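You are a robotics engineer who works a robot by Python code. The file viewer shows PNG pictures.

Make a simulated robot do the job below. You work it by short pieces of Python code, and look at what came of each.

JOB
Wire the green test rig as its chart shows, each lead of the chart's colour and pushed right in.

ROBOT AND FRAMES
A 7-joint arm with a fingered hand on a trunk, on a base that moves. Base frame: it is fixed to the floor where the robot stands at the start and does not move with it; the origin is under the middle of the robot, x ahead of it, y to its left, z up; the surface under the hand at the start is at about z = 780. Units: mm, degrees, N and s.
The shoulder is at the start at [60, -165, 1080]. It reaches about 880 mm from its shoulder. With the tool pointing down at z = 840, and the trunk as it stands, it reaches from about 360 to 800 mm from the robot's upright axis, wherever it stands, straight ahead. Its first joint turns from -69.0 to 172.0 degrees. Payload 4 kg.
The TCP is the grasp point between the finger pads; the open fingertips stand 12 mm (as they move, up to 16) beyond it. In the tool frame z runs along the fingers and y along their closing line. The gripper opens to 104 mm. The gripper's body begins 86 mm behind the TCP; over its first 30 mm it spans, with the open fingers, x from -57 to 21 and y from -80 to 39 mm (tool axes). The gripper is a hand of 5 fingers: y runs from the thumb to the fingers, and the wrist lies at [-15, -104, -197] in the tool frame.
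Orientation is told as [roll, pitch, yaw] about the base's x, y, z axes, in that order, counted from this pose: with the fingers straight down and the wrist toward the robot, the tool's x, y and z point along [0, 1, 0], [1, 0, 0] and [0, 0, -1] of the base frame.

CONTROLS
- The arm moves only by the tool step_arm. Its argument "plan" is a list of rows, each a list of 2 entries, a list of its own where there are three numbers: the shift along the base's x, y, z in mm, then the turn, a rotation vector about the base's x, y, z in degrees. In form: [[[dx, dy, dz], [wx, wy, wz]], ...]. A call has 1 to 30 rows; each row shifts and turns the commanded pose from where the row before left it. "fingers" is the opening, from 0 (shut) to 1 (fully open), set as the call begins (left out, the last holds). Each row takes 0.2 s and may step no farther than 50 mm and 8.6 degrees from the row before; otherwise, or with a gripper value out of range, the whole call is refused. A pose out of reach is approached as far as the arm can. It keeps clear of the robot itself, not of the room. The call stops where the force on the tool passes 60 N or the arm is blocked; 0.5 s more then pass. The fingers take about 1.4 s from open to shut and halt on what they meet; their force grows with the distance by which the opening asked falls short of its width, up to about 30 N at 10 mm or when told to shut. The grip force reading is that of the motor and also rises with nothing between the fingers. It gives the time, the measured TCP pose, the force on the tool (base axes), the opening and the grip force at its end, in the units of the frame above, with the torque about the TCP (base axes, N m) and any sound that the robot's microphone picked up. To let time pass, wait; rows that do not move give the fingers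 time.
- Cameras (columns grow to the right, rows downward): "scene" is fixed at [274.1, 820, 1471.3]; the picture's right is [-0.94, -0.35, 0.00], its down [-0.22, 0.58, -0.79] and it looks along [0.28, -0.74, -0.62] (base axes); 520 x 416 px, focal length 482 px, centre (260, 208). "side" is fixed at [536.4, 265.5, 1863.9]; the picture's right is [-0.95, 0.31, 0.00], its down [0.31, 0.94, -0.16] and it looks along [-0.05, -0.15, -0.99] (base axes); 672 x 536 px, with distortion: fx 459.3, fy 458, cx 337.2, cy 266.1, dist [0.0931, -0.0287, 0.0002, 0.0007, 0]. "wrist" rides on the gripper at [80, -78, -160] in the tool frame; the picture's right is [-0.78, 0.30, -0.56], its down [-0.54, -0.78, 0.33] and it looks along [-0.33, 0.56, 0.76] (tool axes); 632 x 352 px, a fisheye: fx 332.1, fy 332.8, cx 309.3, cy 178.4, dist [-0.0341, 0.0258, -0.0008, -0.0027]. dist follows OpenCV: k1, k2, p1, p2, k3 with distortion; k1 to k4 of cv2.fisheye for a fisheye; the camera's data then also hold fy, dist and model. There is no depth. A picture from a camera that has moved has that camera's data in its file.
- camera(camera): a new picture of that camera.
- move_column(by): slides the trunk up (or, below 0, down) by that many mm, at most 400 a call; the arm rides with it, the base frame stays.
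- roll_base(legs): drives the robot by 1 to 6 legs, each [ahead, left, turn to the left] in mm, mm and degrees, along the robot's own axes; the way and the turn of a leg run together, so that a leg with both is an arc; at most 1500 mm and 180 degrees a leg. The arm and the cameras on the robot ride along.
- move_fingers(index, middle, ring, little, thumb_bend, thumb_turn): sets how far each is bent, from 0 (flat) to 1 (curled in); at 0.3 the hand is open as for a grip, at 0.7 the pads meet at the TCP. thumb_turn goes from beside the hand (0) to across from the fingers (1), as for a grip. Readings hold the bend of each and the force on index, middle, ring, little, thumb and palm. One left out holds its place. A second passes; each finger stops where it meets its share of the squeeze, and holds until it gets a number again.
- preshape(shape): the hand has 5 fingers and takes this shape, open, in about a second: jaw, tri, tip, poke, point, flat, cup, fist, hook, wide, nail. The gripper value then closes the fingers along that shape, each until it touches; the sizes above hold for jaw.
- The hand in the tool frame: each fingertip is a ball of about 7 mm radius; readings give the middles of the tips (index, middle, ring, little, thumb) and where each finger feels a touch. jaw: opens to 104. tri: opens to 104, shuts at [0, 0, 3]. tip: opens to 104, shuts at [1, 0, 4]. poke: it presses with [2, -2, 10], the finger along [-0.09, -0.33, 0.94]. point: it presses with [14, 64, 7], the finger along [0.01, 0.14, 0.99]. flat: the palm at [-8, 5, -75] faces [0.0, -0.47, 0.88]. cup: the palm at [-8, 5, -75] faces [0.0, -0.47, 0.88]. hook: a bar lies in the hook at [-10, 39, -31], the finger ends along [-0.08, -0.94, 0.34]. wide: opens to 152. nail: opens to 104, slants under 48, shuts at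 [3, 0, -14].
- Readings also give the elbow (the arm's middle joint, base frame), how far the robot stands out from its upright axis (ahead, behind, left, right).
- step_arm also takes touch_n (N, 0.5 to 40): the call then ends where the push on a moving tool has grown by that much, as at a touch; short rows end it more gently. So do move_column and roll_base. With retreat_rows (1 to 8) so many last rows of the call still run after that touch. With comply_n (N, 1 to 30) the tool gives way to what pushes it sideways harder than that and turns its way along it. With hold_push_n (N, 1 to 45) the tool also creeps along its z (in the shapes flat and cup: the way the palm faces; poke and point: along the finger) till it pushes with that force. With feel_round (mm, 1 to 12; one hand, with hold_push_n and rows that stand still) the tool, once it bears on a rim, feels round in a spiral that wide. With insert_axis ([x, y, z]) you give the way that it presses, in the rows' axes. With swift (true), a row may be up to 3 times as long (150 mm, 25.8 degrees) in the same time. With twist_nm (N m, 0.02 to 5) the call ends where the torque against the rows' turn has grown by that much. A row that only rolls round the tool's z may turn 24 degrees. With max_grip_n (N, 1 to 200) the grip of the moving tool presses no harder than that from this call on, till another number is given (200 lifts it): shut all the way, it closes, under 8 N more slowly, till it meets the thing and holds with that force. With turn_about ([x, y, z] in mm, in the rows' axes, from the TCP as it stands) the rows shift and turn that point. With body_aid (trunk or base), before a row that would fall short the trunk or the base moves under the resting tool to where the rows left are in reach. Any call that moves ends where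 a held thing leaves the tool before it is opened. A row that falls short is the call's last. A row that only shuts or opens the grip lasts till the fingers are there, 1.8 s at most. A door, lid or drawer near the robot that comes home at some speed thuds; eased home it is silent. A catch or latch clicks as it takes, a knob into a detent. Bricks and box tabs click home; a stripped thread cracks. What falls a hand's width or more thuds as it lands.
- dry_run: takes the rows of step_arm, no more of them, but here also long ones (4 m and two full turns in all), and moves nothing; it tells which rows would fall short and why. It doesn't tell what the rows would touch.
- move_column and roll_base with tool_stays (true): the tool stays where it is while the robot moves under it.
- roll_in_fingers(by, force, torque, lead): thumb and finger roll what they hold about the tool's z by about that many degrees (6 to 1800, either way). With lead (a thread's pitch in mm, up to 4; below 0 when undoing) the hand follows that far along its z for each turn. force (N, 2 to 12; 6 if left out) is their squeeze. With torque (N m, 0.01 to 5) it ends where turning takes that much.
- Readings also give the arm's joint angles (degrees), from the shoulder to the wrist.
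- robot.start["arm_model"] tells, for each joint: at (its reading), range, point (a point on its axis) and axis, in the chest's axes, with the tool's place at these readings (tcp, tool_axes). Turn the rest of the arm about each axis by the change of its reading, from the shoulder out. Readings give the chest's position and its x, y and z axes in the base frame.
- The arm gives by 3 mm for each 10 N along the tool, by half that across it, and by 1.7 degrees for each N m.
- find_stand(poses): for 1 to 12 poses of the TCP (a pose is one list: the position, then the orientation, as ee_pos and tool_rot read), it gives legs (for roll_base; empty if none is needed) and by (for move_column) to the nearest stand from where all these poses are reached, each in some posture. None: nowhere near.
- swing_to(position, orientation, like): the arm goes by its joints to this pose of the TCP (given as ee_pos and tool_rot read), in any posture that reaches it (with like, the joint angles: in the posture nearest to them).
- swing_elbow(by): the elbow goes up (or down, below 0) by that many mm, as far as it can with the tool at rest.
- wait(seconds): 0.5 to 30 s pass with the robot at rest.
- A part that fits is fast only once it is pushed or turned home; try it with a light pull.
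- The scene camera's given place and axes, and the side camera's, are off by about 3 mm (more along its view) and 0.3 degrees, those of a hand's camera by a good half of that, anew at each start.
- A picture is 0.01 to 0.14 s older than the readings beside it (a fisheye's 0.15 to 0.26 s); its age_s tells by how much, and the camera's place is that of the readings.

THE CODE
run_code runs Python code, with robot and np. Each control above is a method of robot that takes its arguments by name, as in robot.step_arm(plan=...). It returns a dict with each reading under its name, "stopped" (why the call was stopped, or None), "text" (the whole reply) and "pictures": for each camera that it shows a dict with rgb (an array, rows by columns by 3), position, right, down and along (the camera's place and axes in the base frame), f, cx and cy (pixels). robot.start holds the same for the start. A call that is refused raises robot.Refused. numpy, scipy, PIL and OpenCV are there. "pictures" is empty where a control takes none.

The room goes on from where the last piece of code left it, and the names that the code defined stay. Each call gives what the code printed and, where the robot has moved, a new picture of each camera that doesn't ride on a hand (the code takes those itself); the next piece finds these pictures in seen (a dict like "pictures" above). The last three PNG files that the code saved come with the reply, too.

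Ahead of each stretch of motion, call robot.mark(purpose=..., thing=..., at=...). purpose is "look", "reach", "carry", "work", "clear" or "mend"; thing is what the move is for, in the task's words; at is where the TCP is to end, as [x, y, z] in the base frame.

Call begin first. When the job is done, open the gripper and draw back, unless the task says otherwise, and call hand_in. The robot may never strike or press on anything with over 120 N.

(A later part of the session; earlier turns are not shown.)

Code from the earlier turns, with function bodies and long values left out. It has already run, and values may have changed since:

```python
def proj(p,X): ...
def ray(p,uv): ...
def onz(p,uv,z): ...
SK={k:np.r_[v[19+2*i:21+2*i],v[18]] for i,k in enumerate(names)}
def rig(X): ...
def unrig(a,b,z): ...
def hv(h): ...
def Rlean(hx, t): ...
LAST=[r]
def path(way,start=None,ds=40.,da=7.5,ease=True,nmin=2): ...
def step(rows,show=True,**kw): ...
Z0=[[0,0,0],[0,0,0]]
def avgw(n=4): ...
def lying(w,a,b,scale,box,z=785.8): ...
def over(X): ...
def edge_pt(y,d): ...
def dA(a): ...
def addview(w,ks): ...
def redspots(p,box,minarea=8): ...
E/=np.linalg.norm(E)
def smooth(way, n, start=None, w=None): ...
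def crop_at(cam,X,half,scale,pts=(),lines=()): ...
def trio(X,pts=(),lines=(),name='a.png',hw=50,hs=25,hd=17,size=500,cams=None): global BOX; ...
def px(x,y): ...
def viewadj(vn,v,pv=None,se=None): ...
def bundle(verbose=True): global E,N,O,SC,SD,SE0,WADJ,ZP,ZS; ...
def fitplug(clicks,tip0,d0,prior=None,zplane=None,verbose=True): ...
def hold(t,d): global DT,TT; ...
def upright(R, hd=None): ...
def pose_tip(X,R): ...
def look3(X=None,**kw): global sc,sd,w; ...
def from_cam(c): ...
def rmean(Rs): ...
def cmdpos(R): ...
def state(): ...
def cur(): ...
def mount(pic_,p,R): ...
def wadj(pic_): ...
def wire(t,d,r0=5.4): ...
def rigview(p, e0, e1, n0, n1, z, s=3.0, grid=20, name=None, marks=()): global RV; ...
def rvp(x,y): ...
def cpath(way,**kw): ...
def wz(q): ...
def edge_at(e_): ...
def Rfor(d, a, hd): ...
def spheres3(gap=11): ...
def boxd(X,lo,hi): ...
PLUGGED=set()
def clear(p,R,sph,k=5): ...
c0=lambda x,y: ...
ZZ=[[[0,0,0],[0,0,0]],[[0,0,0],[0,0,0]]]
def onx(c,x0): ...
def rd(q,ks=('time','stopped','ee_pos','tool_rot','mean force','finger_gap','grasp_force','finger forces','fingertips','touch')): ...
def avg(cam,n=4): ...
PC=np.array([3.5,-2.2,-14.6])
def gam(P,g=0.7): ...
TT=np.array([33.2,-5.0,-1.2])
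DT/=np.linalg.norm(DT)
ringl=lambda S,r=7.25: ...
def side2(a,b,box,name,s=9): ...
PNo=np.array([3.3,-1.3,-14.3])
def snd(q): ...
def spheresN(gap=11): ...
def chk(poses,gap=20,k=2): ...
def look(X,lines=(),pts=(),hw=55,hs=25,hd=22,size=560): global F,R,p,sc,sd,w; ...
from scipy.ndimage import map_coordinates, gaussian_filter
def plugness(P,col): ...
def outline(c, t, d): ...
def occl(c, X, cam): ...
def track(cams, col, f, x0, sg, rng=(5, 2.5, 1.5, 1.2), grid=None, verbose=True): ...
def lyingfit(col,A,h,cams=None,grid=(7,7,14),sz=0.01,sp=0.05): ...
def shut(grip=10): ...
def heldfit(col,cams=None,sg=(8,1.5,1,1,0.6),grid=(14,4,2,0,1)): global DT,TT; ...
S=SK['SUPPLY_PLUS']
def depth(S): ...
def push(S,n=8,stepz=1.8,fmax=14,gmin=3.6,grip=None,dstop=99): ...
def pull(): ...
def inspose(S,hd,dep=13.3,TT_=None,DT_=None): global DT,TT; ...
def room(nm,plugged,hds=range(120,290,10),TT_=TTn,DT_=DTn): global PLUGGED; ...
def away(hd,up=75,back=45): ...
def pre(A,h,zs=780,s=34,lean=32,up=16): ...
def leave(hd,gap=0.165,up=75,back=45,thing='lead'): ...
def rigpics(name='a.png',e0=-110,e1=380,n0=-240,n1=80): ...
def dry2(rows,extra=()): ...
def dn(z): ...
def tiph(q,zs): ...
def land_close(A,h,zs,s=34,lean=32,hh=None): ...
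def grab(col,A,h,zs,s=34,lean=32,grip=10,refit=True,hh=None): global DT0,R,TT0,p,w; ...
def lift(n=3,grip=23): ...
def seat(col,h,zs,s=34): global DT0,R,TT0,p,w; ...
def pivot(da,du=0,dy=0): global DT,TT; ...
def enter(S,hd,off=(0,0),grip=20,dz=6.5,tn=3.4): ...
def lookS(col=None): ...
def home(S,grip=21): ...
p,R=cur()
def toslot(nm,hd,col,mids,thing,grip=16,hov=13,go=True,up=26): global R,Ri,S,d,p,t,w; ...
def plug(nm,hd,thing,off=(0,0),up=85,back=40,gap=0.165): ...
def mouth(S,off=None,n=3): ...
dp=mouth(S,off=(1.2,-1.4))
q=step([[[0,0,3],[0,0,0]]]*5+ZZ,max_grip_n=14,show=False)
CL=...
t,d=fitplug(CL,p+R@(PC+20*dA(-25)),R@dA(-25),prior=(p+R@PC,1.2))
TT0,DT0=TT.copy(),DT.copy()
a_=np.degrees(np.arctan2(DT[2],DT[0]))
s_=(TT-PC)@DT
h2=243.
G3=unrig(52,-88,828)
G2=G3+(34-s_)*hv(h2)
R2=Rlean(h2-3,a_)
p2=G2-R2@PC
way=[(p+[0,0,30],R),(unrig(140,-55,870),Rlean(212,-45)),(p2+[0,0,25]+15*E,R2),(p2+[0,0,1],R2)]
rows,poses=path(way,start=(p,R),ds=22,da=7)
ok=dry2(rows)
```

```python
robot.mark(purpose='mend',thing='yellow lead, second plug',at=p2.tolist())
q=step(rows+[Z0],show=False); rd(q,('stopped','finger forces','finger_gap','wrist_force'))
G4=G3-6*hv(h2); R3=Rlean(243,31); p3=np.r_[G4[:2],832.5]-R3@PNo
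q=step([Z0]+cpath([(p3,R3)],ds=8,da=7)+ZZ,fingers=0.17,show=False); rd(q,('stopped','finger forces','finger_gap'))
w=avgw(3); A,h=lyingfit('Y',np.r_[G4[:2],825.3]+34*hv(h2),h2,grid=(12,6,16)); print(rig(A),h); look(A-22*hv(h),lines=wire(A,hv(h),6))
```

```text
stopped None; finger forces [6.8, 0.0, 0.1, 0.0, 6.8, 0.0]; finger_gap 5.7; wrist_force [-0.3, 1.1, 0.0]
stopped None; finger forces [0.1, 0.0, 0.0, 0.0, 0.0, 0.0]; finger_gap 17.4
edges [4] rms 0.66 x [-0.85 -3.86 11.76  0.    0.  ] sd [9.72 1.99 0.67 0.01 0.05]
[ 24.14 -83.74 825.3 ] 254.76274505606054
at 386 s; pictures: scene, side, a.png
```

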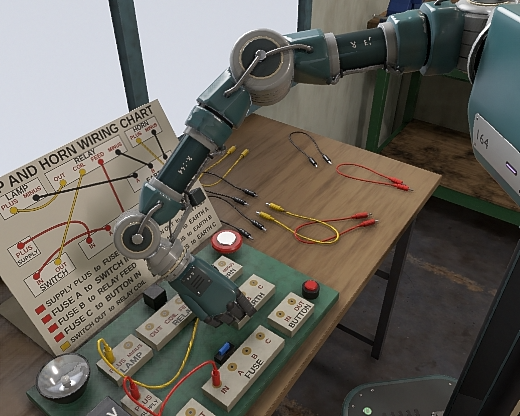

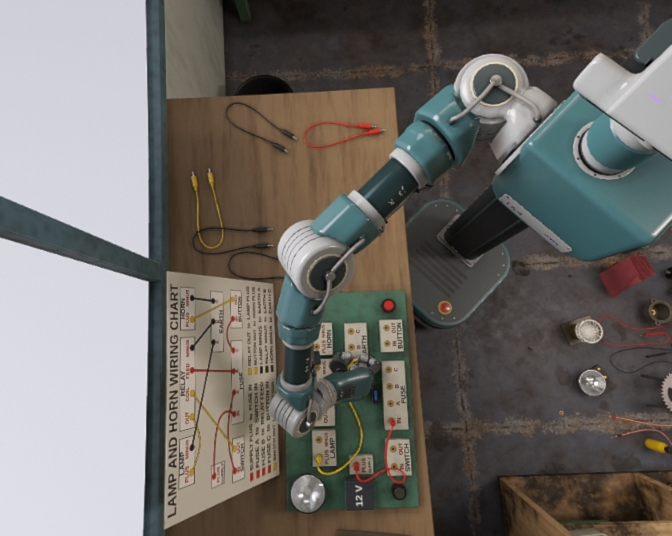

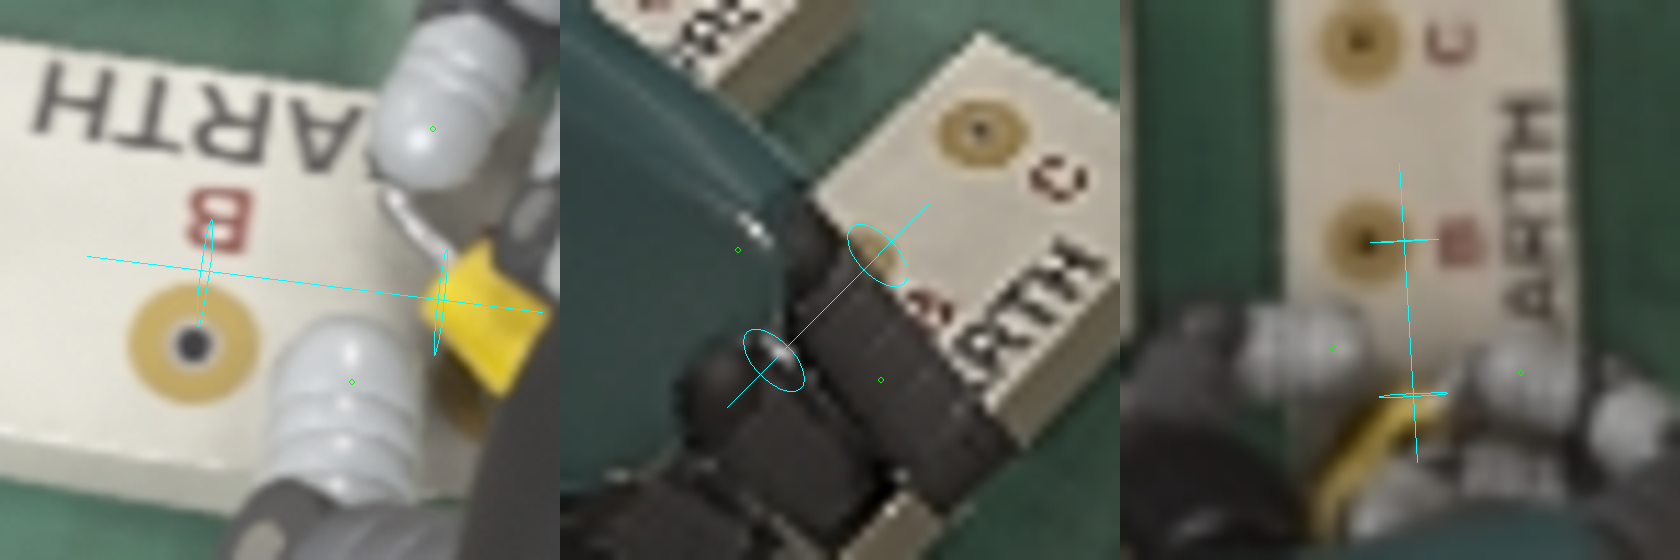

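```python
A=onz(*px(385,187),825.3)[0]; B=onz(*px(455,278),825.3)[0]; h=np.degrees(np.arctan2(*(A-B)[[1,0]]))%360; print(rig(A),h,np.linalg.norm(A-B), rig(onz(*px(1465,365),825.3)[0]),rig(onz(*px(1330,485),825.3)[0]))
h=210.; pp,Rg=pre(A,h,zs=819.4,lean=31,up=11); p,R=cur()
rows=path([(p+[0,0,8],R),(pp,Rg)],start=(p,R),ds=10,da=6)[0]
if dry2(rows):
    q=step(rows+ZZ+[Z0],show=False); w=avgw(3); sc=avg('scene',2); sd=avg('side',2); A,h=lyingfit('Y',A,h,cams=[w,sc,sd],grid=(8,6,16),sz=1.0,sp=6); print(rig(A),h); look(A-22*hv(h),lines=wire(A,hv(h),6))
```

```text
[ 55.94 -97.78 825.3 ] 205.30408234033567 13.648025067546532 [ 58.92 -93.64 825.3 ] [ 78.44 -69.42 825.3 ]
edges [22, 19, 20] rms 0.46 x [-0.28  0.2  -0.69  0.49  2.89] sd [0.14 0.17 1.   0.37 2.24]
[ 56.54 -97.94 824.43] 209.3060669134078
at 388 s; pictures: scene, side, a.png
```

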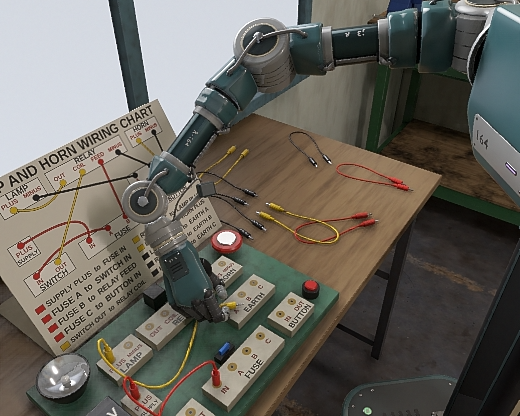

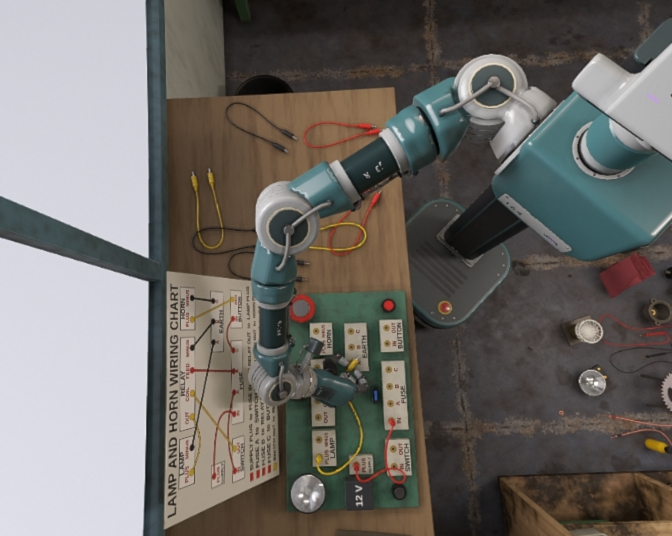

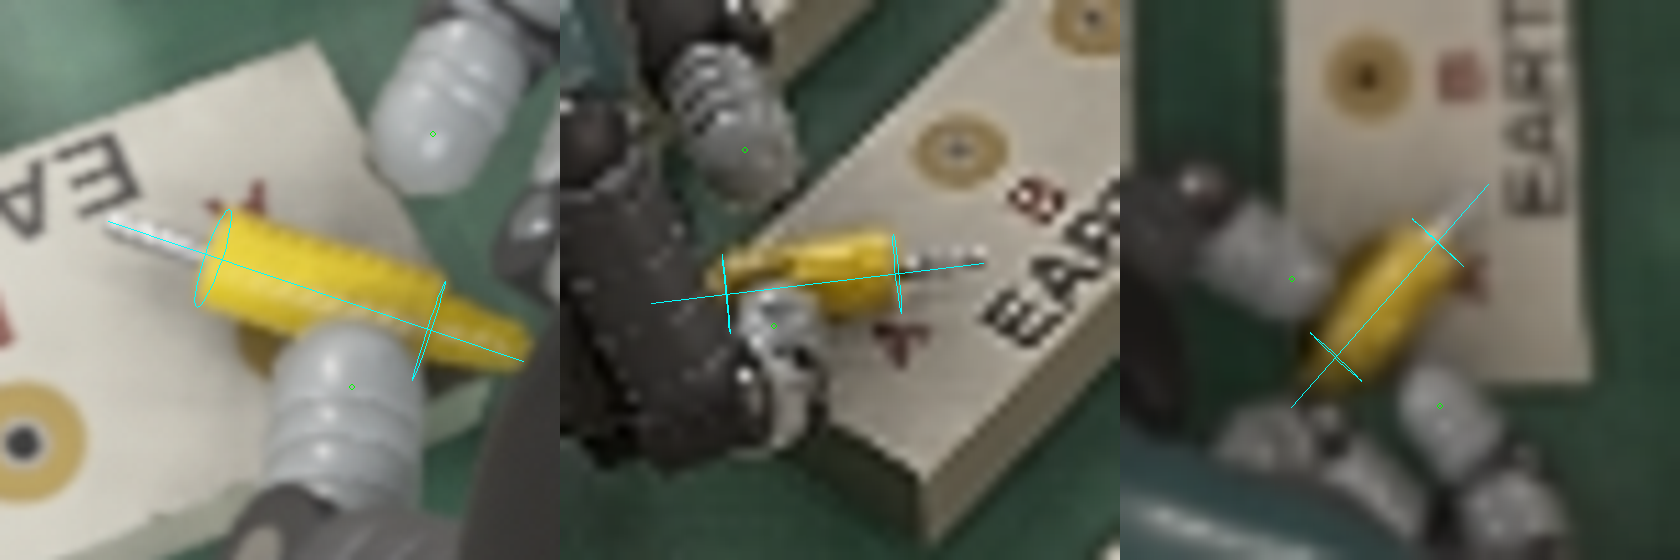

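```python
def heldlook(col,hw=50):
    global t,d,TT0,DT0
    p_,R_=cur(); look(p_+R_@(TT0-20*DT0),lines=wire(p_+R_@TT0,R_@DT0,6),hw=hw,hs=22,hd=20,size=620)
A[2]=825.3
q=land_close(A,h,819.4,s=34,lean=32)
if max(q['finger forces'][1:4])<0.8 and np.mean(tiph(q,819.4))<11:
    q=shut(10); A,h=seat('Y',h+1,819.4)
    if q['finger_gap']>5:
        robot.mark(purpose='carry',thing='yellow lead plug to RELAY OUT',at=(p+[0,0,25]).tolist())
        q=step([[[0,0,z],[0,0,0]] for z in (4,8,10)]+ZZ,show=False); rd(q); heldlook('Y')
else: look(A-22*hv(h),lines=wire(A,hv(h),6))
```

```text
landed True tip heights [7.6, 8.5] [-0.5, 0.2, 1.4] [0.6, 0.0, 0.0, 0.1, 1.4, 0.1] [[-2.5, 10.6, -8.0], None, None, None, [-0.7, -15.2, -7.6]]
ee_pos [524.6, 329.4, 813.9]; mean force [0.06, 0.17, 3.37]; finger_gap 7.1; grasp_force 10.2; finger forces [9.1, 0.0, 0.0, 0.0, 8.8, 0.0]; fingertips [[3.4, 8.7, -14.3], [-8.5, -3.1, -58.8], [-25.2, -5.4, -65.4], [-36.3, -5.3, -70.7], [3.3, -13.7, -16.1]]; touch [[3.4, 3.7, -11.5], None, None, None, [2.9, -7.9, -12.9]]
edges [16] rms 0.37 x [-2.38 -0.01  0.75 -0.01  0.01] sd [0.12 0.17 0.52 0.3  0.7 ]
TT [29.13 -3.05  4.05] DT [ 0.85 -0.03  0.53] s 31.6
time 393.5; stopped None; ee_pos [523.2, 329.0, 834.4]; tool_rot [31.7, -0.5, 119.4]; mean force [0.29, 0.03, -0.51]; finger_gap 7.0; grasp_force 4.3; finger forces [4.1, 0.0, 0.0, 0.0, 4.0, 0.0]; fingertips [[3.4, 8.7, -14.3], [-8.0, -2.7, -56.8], [-25.6, -4.4, -64.3], [-36.3, -6.3, -69.0], [2.8, -13.2, -14.7]]; touch [[3.2, 3.9, -12.7], None, None, None, [2.0, -6.2, -14.4]]
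at 394 s; pictures: scene, side, a.png
```

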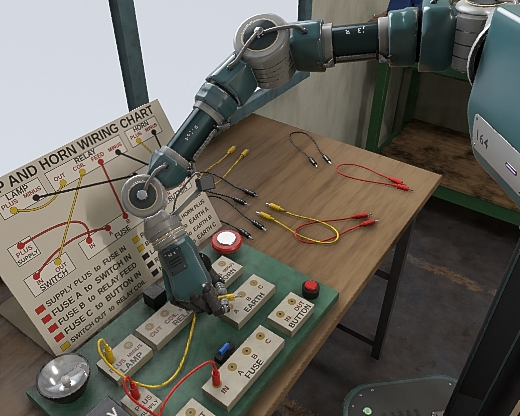

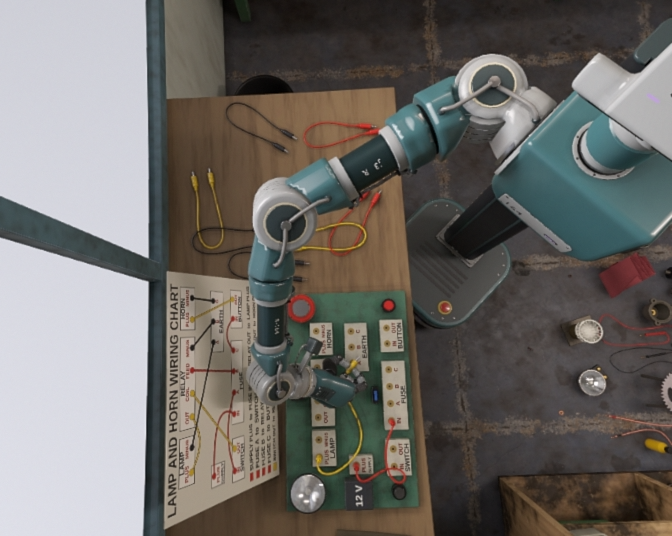

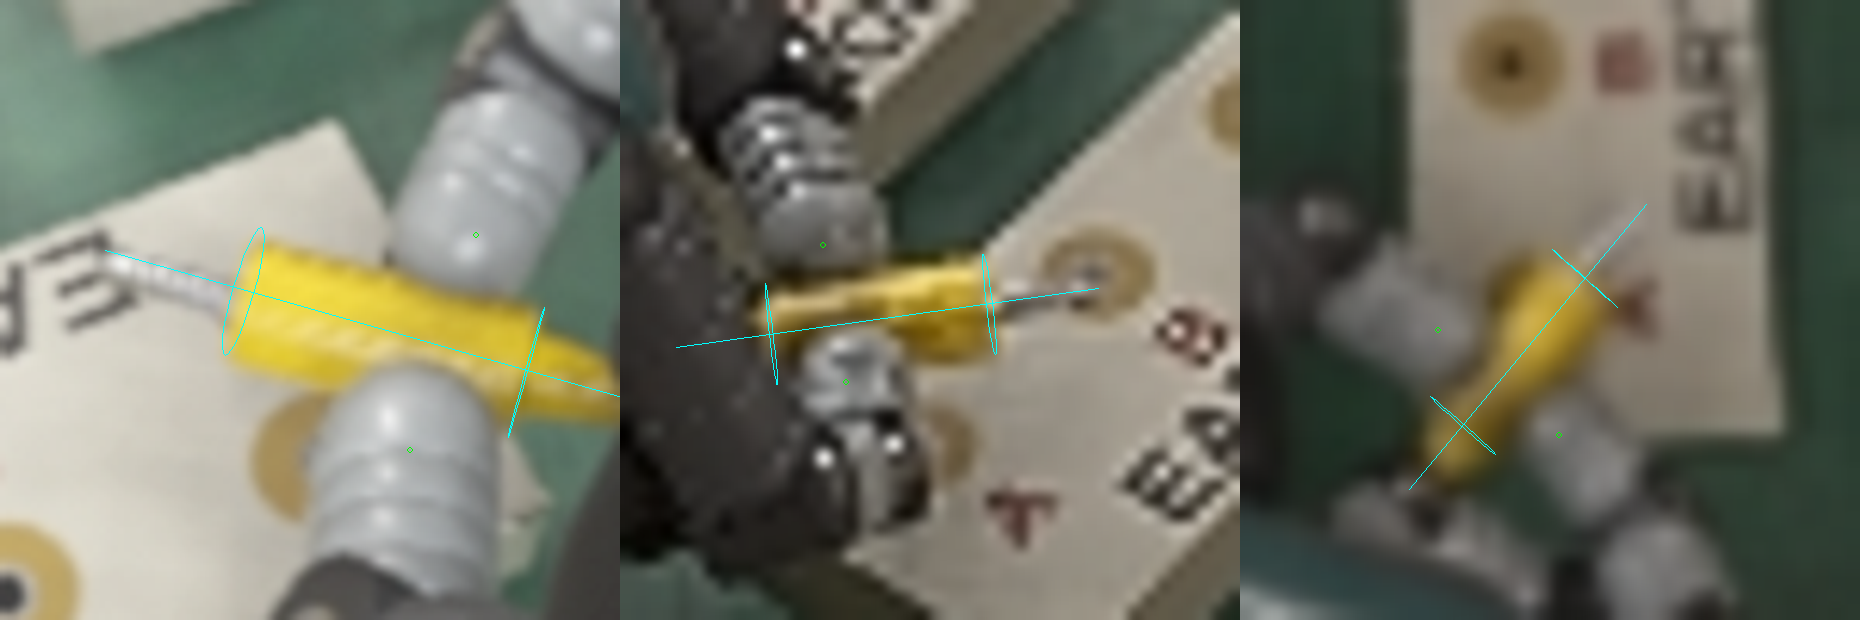

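```python
def sag(du=0.9,dy=-0.6):
    global TT0,TT,DT
    uu=np.cross(DT0,[0,1,0]); uu/=np.linalg.norm(uu); TT0=TT0+du*uu+dy*np.cross(uu,DT0); TT,DT=TT0.copy(),DT0.copy()
def ringpx(cam,S,rng=6):
    I=cam['rgb'].astype(float)+3; M=np.clip((I[...,0]*0.5+I[...,1]*0.5-I[...,2])/(I[...,0]+10),0,0.5)
    an=np.arange(0,360,7.5); c=proj(cam,S)[0]
    inn=np.vstack([proj(cam,[S+r*hv(a) for a in an]) for r in (4.4,5.3,6.2)]); out=np.vstack([proj(cam,[S+r*hv(a) for a in an]) for r in (8.6,9.8)])
    eo=out-c; out=out+eo/np.linalg.norm(eo,axis=1)[:,None]*0.6
    sm=lambda U:map_coordinates(M,[U[:,1],U[:,0]],order=1,mode='nearest')
    best=(-9,None)
    for st_,ctr,rg in ((0.75,np.zeros(2),rng),(0.15,None,0.75)):
        ctr=best[1] if ctr is None else ctr
        for dx in np.arange(-rg,rg+.01,st_):
            for dy in np.arange(-rg,rg+.01,st_):
                o=ctr+[dx,dy]; s_=sm(inn+o).mean()-np.minimum(sm(out+o),0.3).mean()
                if s_>best[0]: best=(s_,o)
    return c+best[1],best[0]
def seen_off(cam,S,verbose=True):
    # the ring's place as the wrist camera sees it, against the model: sideways and upward, in mm
    uv,sc_=ringpx(cam,S); r=ray(cam,uv)[0]; L=np.linalg.norm(S-cam['position']); e_=cam['position']+r*L-S
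    lat=np.cross(r,[0,0,1]); lat/=np.linalg.norm(lat); up=np.cross(lat,r)
    if verbose: print('ring seen: sideways %.1f up %.1f score %.2f'%(e_@lat,e_@up,sc_))
    return lat,e_@lat,e_@up,sc_
sag()
toslot('RELAY_OUT',190,'Y',[(unrig(105,-62,900),Rlean(206,8)),(unrig(155,-28,920),Rlean(196,-32))],'yellow lead plug to RELAY OUT',up=0,hov=11)
seen_off(w,S); print(state()['parts'])
```

```text
room at home [(6.7, 'cam', 'EARTH'), (10.2, 'cam', 'BUTTON'), (10.8, 'ttip', 'RELAY'), (11.6, 'itip', 'RELAY')]
least clearance [((30.0, 'cam', 'EARTH'), 13), ((40.6, 'tIP', 'relaycube'), 12), ((55.2, 'itip', 'EARTH'), 0)]
DRY would fall short: row 14, 15, 16, 17 (row 14: joint 5 at its end (1 is at the shoulder); short by 15.0 mm and 8.0 degrees; another posture of the arm reaches the last pose; with body_aid the robot looks for a place from which the rows are in reach)
fingertips at the last pose, as now bent (base frame): [[624.0, 420.0, 838.0], [596.0, 402.0, 870.0], [600.0, 400.0, 888.0], [601.0, 399.0, 900.0], [62
ring seen: sideways -6.2 up -1.3 score 0.00
(array([523.2, 329. , 834.4]), array([524.35, 329.69, 833.71]), array([523.37, 329.26, 835.56]))
at 394 s; pictures: scene, side
```

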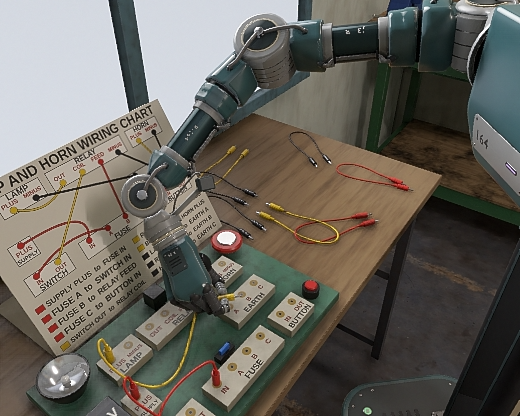

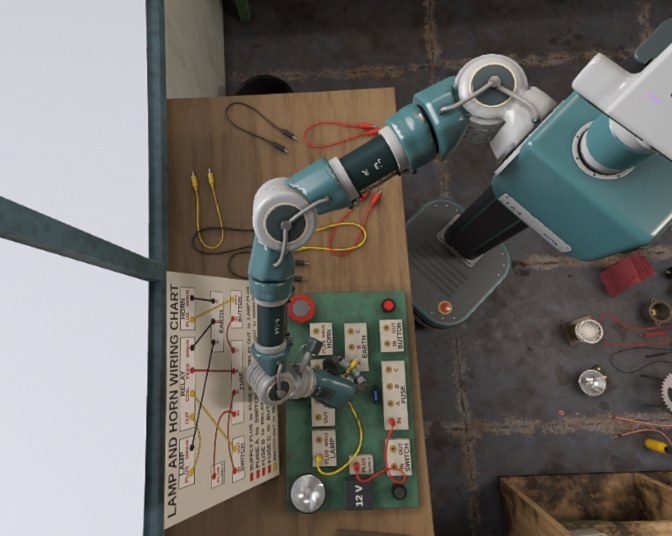

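```python
print(LAST[0]['joint angles'])
S=SK['RELAY_OUT']; ph,Ri=inspose(S,190,-11); p,R=cur()
for h1,t1,h2_,t2 in ((215,0,215,-35),(222,0,226,-38),(230,-5,236,-40),(212,-15,215,-50),(195,15,180,-15),(180,15,170,-25)):
    mids=[(unrig(105,-62,900),Rlean(h1,t1)),(unrig(155,-28,920),Rlean(h2_,t2))]
    rows,poses=path(mids+[(ph+[0,0,32],Ri),(ph,Ri)],start=(p,R),ds=27,da=7.2); print(h1,t1,h2_,t2,len(rows),dry2(rows,dn(25)))
```

```text
[83.0, 21.4, -122.3, 62.0, -24.9, 65.9, 110.8]
215 0 215 -35 16 True
222 0 226 -38 18 True
230 -5 236 -40 19 True
212 -15 215 -50 17 True
DRY would fall short: row 13, 14, 15, 17 (row 13: joint 5, 7 at its end (1 is at the shoulder); short by 5.0 mm and 4.0 degrees; another posture of the arm reaches the last pose; with body_aid the robot looks for a place from which the rows are in reach)
fingertips at the last pose, as now bent (base frame): [[624.0, 420.0, 838.0], [596.0, 402.0, 870.0], [600.0, 400.0, 888.0], [601.0, 399.0, 900.0], [
195 15 180 -15 16 False
DRY would fall short: row 13, 14, 15, 16, 18 (row 13: joint 5, 7 at its end (1 is at the shoulder); short by 4.0 mm and 3.0 degrees; another posture of the arm reaches the last pose; with body_aid the robot looks for a place from which the rows are in reach)
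fingertips at the last pose, as now bent (base frame): [[624.0, 420.0, 838.0], [596.0, 402.0, 870.0], [599.0, 400.0, 888.0], [601.0, 399.0, 900.0
180 15 170 -25 17 False
at 394 s; pictures: scene, side
```

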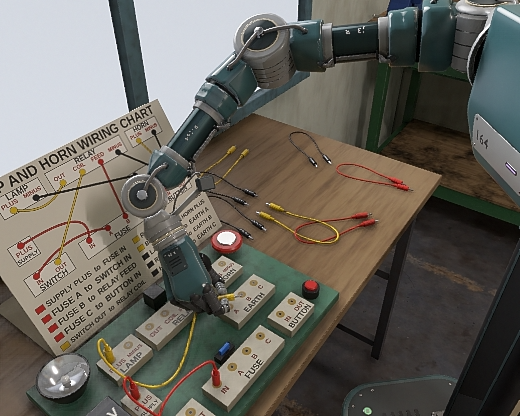

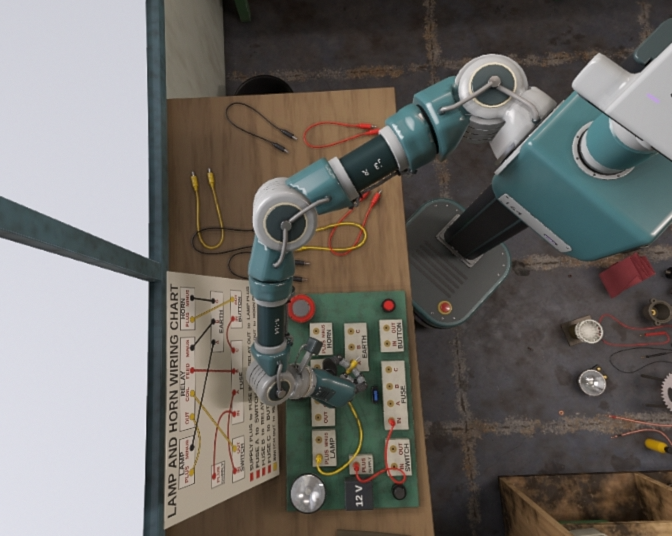

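```python
if toslot('RELAY_OUT',188,'Y',[(unrig(105,-62,900),Rlean(218,0)),(unrig(155,-28,920),Rlean(220,-37))],'yellow lead plug to RELAY OUT',up=0,hov=11):
    seen_off(w,S); print(state()['parts'],LAST[0]['joint angles'])
```

```text
room at home [(7.6, 'cam', 'BUTTON'), (9.0, 'cam', 'EARTH'), (10.8, 'ttip', 'RELAY'), (11.6, 'itip', 'RELAY')]
least clearance [((30.6, 'cam', 'BUTTON'), 15), ((41.3, 'tIP', 'relaycube'), 14), ((47.4, 'itip', 'EARTH'), 0)]
time 398.9; stopped None; mean force [0.05, 0.14, -0.01]; finger_gap 4.6; grasp_force 6.9; finger forces [6.4, 0.0, 0.1, 0.0, 6.2, 0.0]
edges [14] rms 0.85 x [-18.08   1.44   0.74   0.88  -0.59] sd [2.73 1.3  0.2  0.78 0.37]
held: TT [32.73 -3.4  -3.44] a 13.7 b -0.1
tip-socket: as picked [-0.38 -1.06 12.28] fitted [-9.49 -1.94 13.2 ] dir [-0.32 -0.01 -0.95]
ring seen: sideways 0.2 up 0.0 score 0.19
(array([639.6, 410.6, 859.7]), array([638.58, 410.89, 857.86]), array([639.12, 413.19, 858.75])) [90.1, 18.3, -136.6, 97.7, -10.4, -53.8, 62.9]
at 399 s; pictures: scene, side, a.png
```

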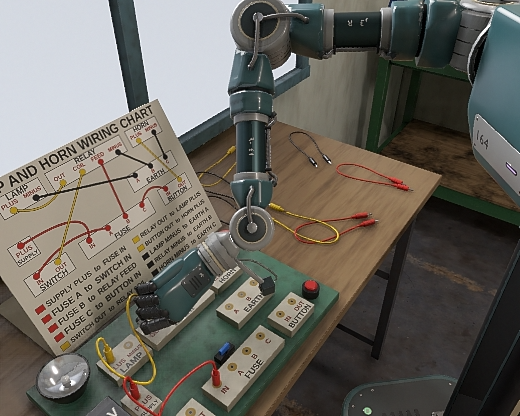

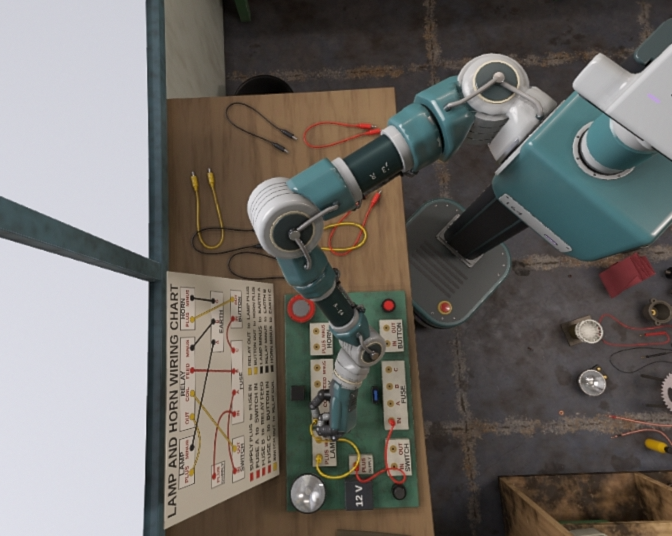

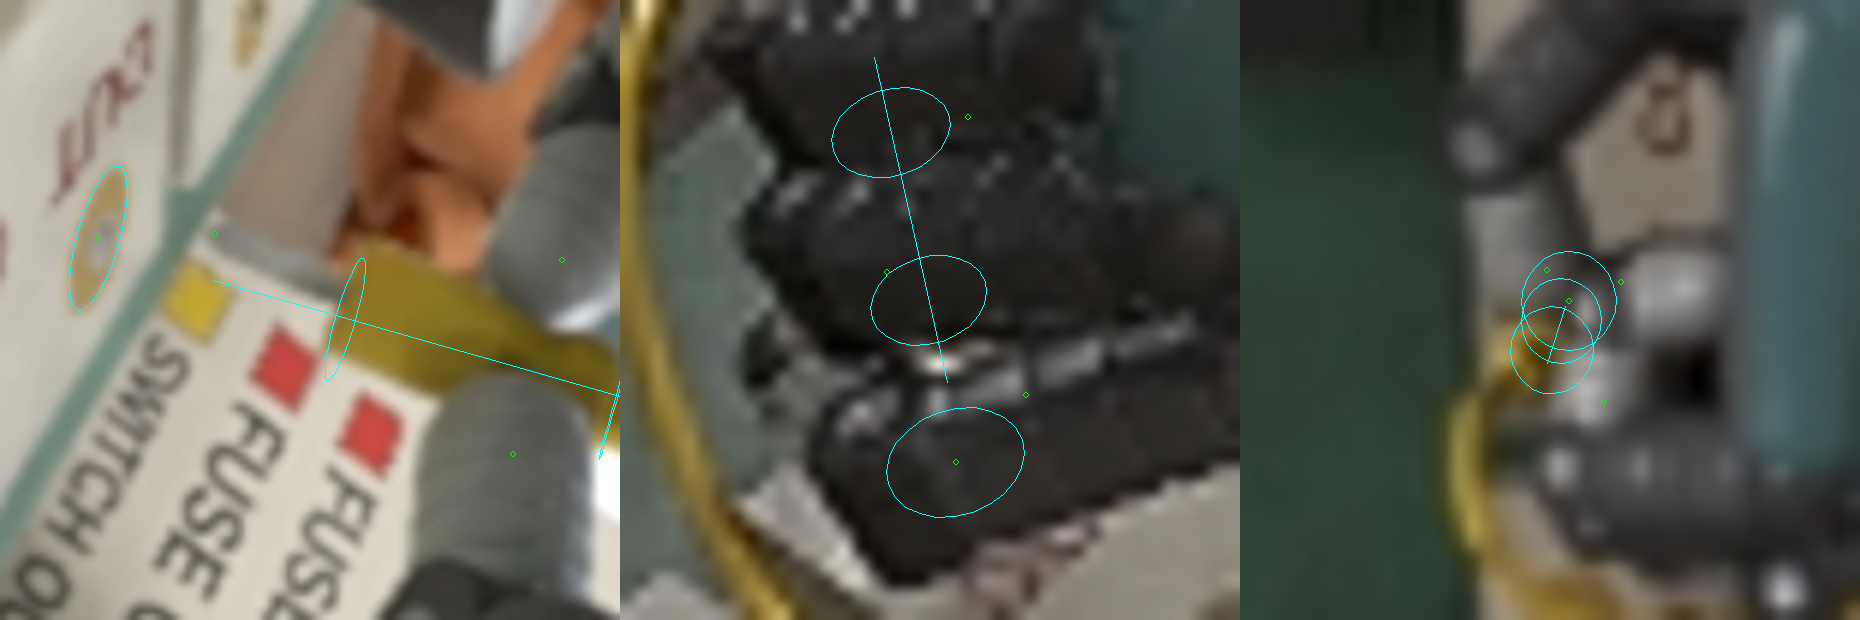

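```python
print([robot.wait.__name__] and LAST[0]['touch'],LAST[0]['fingertips'])
p,R=cur(); t=p+R@TT; d=R@DT; dl=S-t
robot.mark(purpose='mend',thing='yellow lead plug in RELAY OUT',at=(p+dl).tolist())
rows=[[[dl[0]*0.5,dl[1]*0.5,-1.5],[0,0,0]],[[dl[0]*0.4,dl[1]*0.4,-2.5],[0,0,0]],[[dl[0]*0.1,dl[1]*0.1,-3],[0,0,0]],[[0,0,dl[2]+7+3],[0,0,0]]]
q=step(rows+ZZ,max_grip_n=18,show=False)
def aimlook():
    global w,p,R
    w=avgw(3); p,R=cur(); t=p+R@TT; lat,el,eu,sc_=seen_off(w,S); print('tip-socket',t-S,'sideways, as seen %.1f'%((t-S)@lat-el))
    look(t+[0,0,10],lines=wire(t,R@DT,6)+[ringl(S)],pts=[S],hw=40,hs=18,size=620); return lat
lat=aimlook(); print(lat)
```

```text
[[2.6, 3.0, -11.1], None, None, None, [2.4, -6.1, -12.0]] [[4.0, 8.0, -14.0], [-7.8, -2.3, -59.3], [-24.5, -3.5, -66.0], [-37.1, -5.7, -70.3], [2.7, -12.3, -14.9]]
ring seen: sideways -0.0 up 0.1 score 0.16
tip-socket [0.23 1.17 3.29] sideways, as seen -0.8
[ 0.54 -0.84  0.  ]
at 400 s; pictures: scene, side, a.png
```

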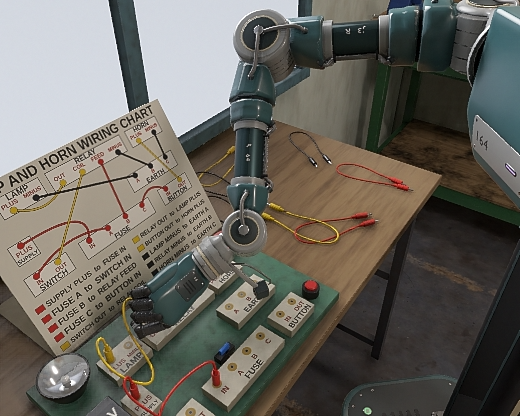

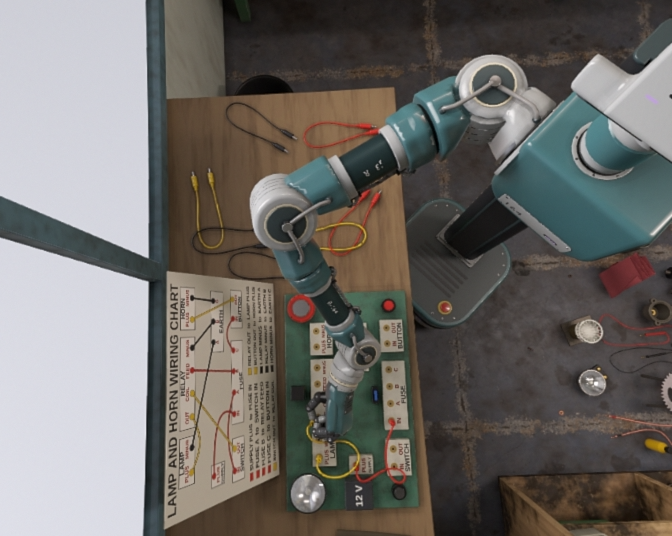

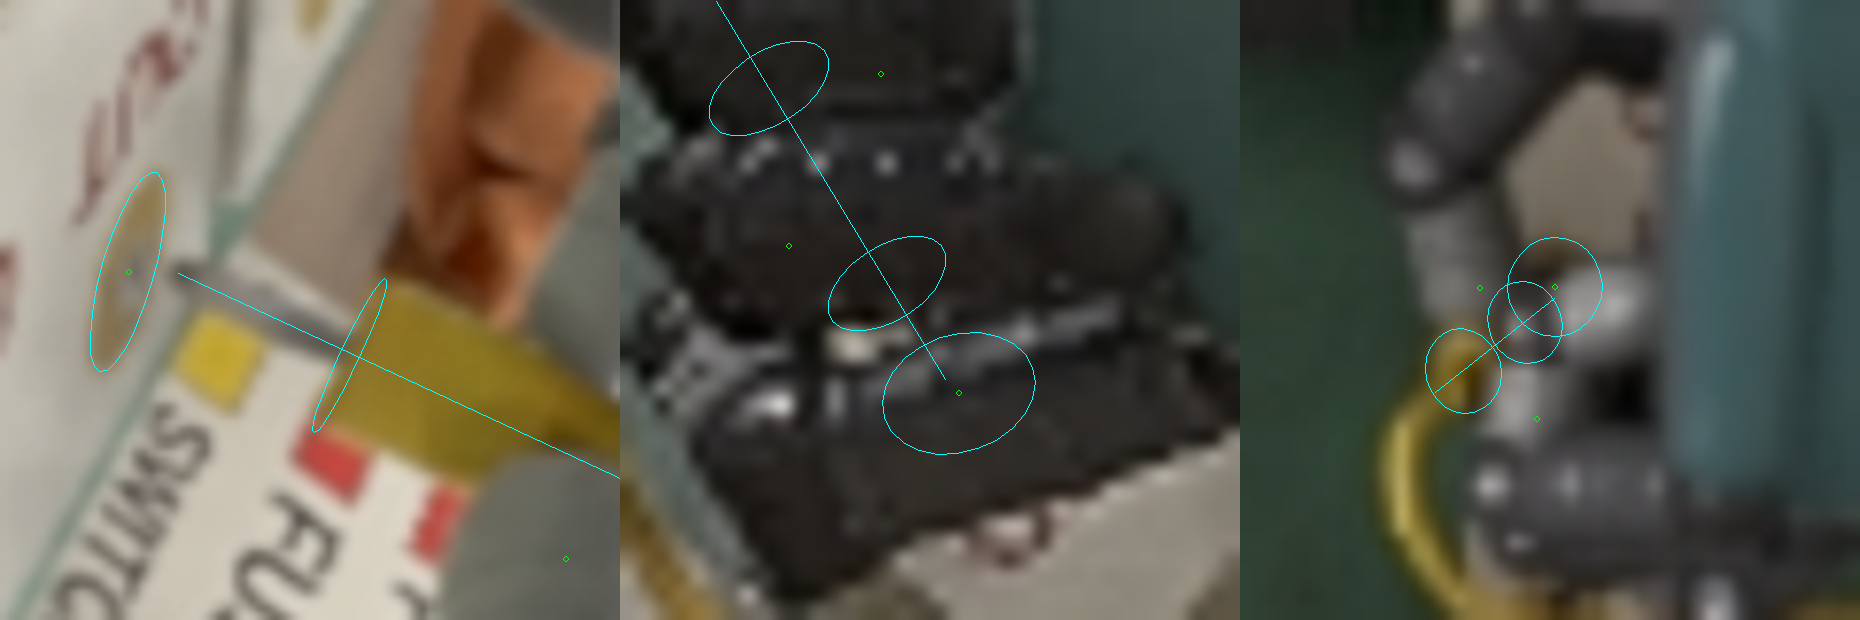

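```python
q=step([[[0.25,-0.6,-1],[0,0,0]],[[0.1,-0.4,-1],[0,0,0]]]+dn(0.8)*6+ZZ,touch_n=1.8,show=False); print(q['stopped'],q['wrist_force'])
q=robot.wait(seconds=0.5); LAST[0]=q; rd(q,('mean force','finger_gap','finger forces')); lat=aimlook()
```

```text
stopped in row 5: the force on the tool changed by as much as was asked; the commanded pose now lies on the row's line, as far along as the tool got [-1.4, -0.4, 0.1]
mean force [-0.25, 0.17, 0.62]; finger_gap 4.3; finger forces [7.5, 0.0, 0.1, 0.0, 7.6, 0.1]
ring seen: sideways 0.2 up 0.1 score 0.15
tip-socket [0.86 0.68 1.34] sideways, as seen -0.3
at 402 s; pictures: scene, side, a.png
```

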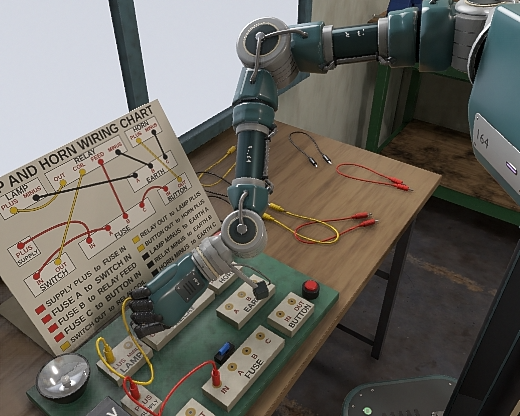

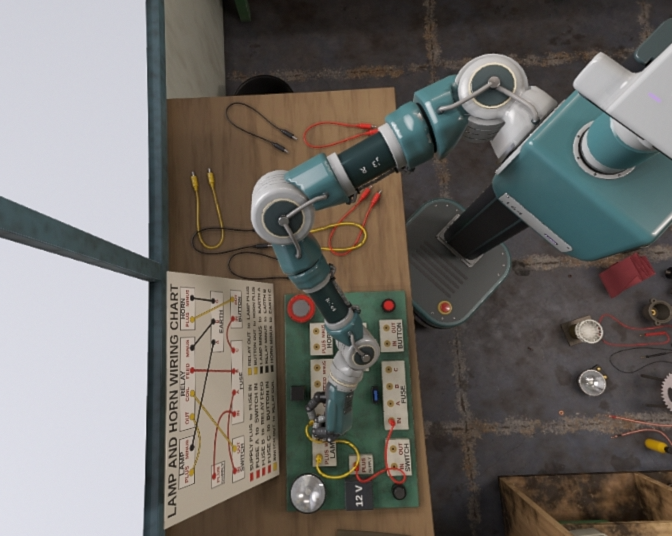

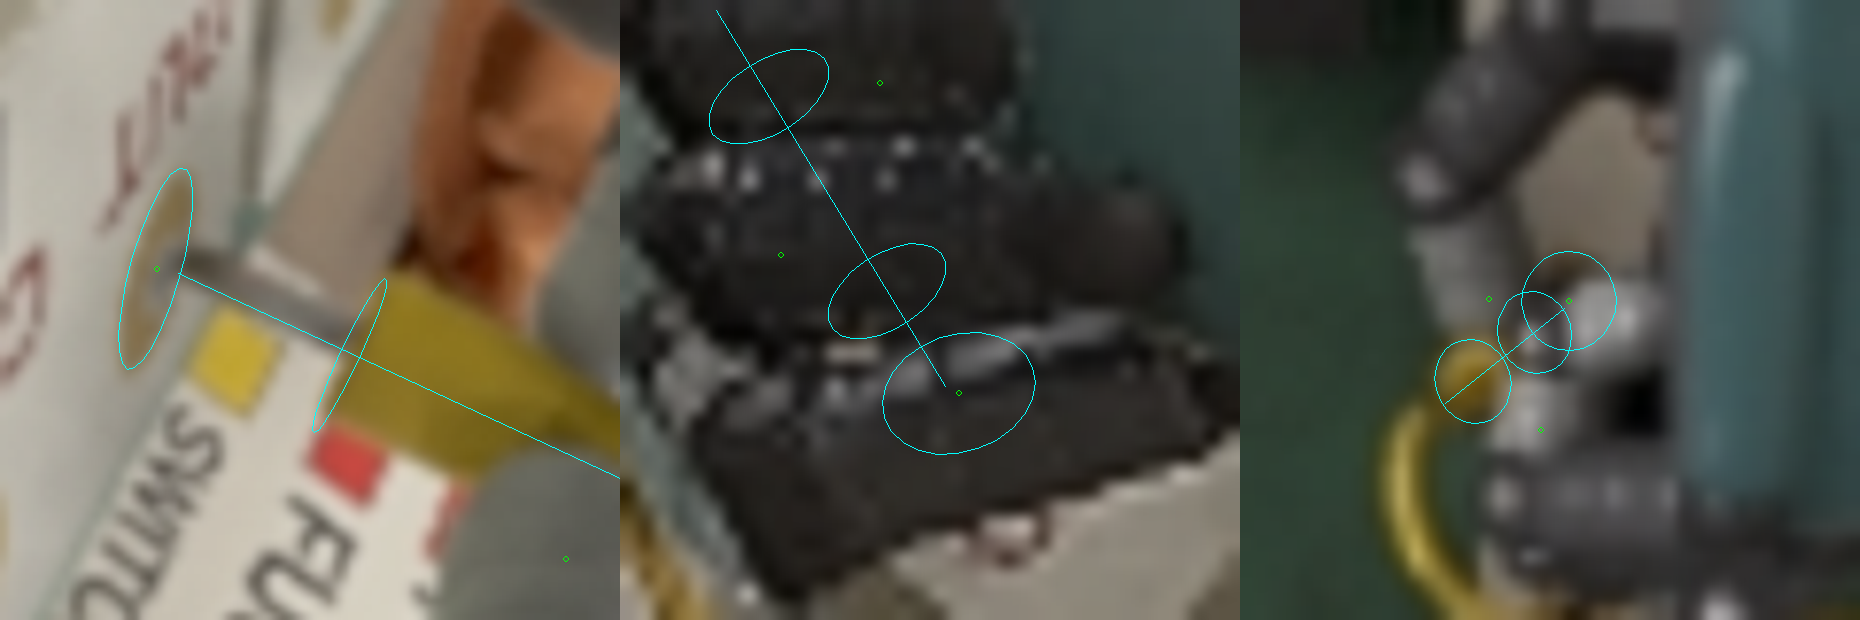

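```python
import inspect
names=[k for k,v in globals().items() if callable(v) and getattr(v,'__module__',None)==globals().get('__name__')]
rigpics('b.png')
w=avgw(4); t,d=heldfit('Y'); print('tip-S',t-S,d); lookS()
```

```text
edges [13] rms 0.79 x [-15.1    1.8    0.5   -0.3    0.51] sd [2.86 1.27 0.22 0.79 0.35]
held: TT [32.71 -2.12 -2.87] a 16.6 b 0.3
tip-S [1.19 2.02 1.1 ] [-0.27  0.01 -0.96]
tip-socket [1.19 2.02 1.1 ]
at 402 s; pictures: b.png, a.png
```

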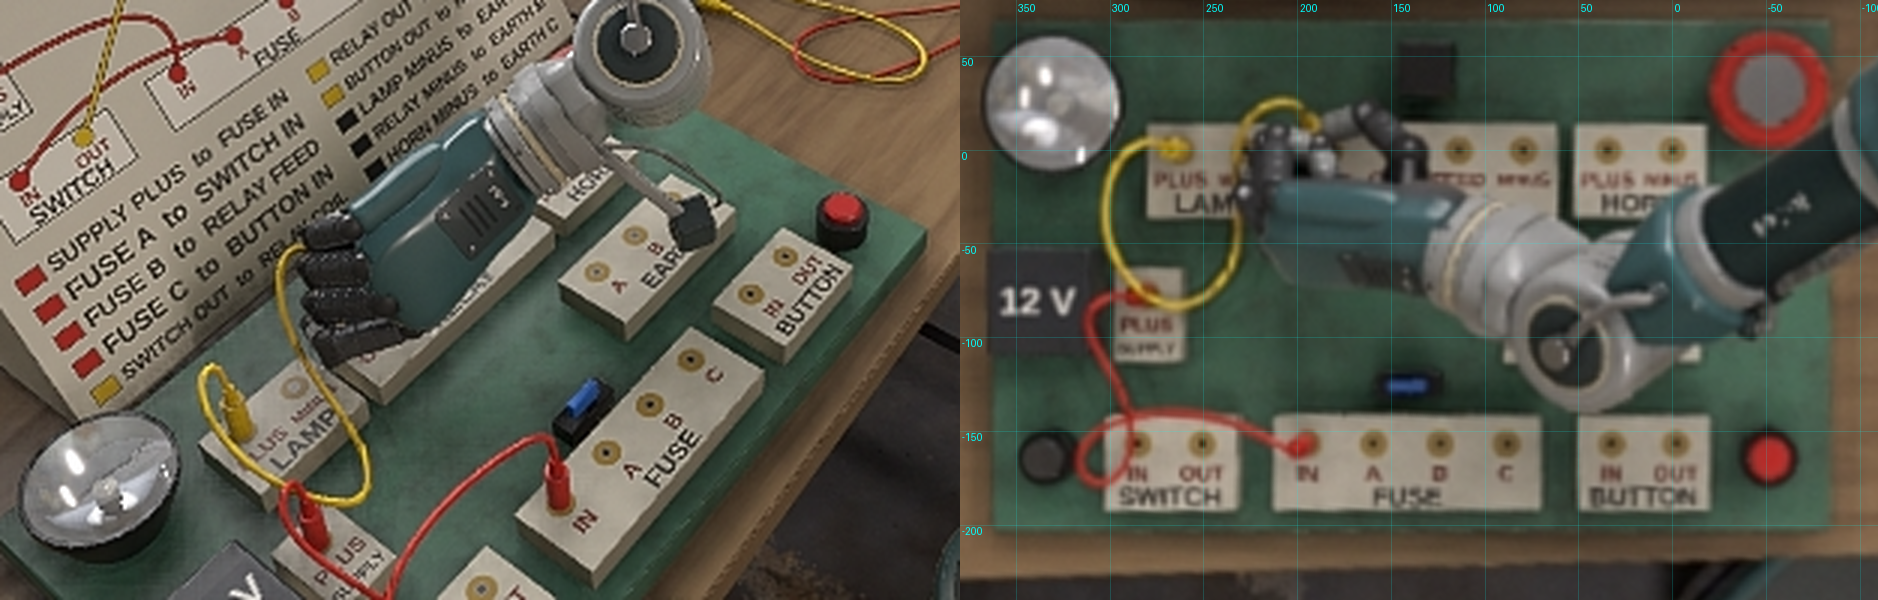

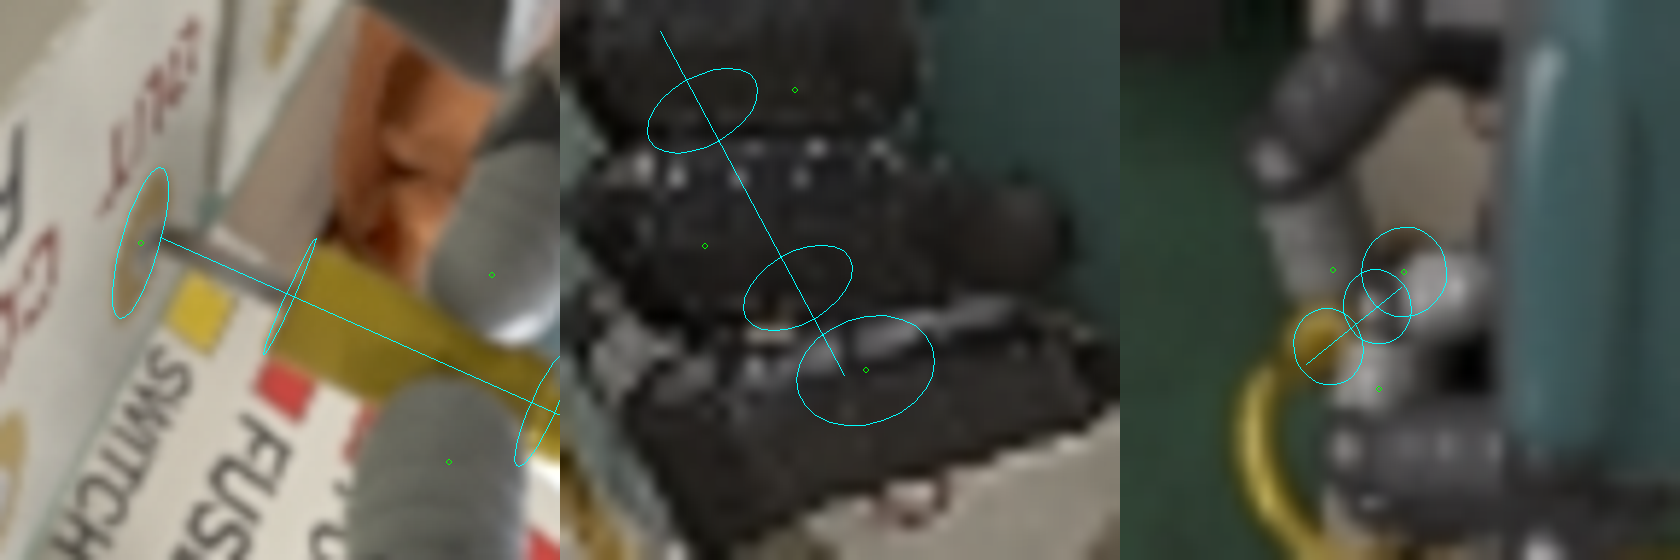

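```python
robot.mark(purpose='work',thing='yellow lead, RELAY OUT',at=inspose(S,188,13.3,TT0,DT0)[0].tolist())
q=step([[[-1.2,-0.5,-0.5],[0,0,0]]]*3+ZZ,touch_n=4,show=False); rd(q)
w=avgw(4); t,d=heldfit('Y'); print('tip-S',t-S,d); lookS()
```

```text
time 403.6; stopped stopped in row 5: the force on the tool changed by as much as was asked; the commanded pose now lies on the row's line, as far along as the tool got; ee_pos [644.9, 413.1, 848.6]; tool_rot [-57.8, -2.0, 96.9]; mean force [0.9, 0.55, 3.22]; finger_gap 3.7; grasp_force 16.1; finger forces [15.3, 0.1, 0.1, 0.0, 15.1, 0.0]; fingertips [[2.1, 7.9, -12.9], [-7.8, -2.3, -59.3], [-24.5, -3.5, -66.0], [-37.1, -5.7, -70.3], [2.7, -12.3, -14.9]]; touch [[2.7, 4.1, -9.0], None, None, None, [1.5, -7.0, -10.5]]
edges [16] rms 0.81 x [-17.83   2.1   -0.01   0.8   -0.45] sd [2.7  1.3  0.2  0.78 0.37]
held: TT [32.01 -2.9  -3.55] a 13.9 b 0.6
tip-S [-3.9  -0.14  2.17] [-0.32  0.01 -0.95]
tip-socket [-3.9  -0.14  2.17]
at 404 s; pictures: scene, side, a.png
```

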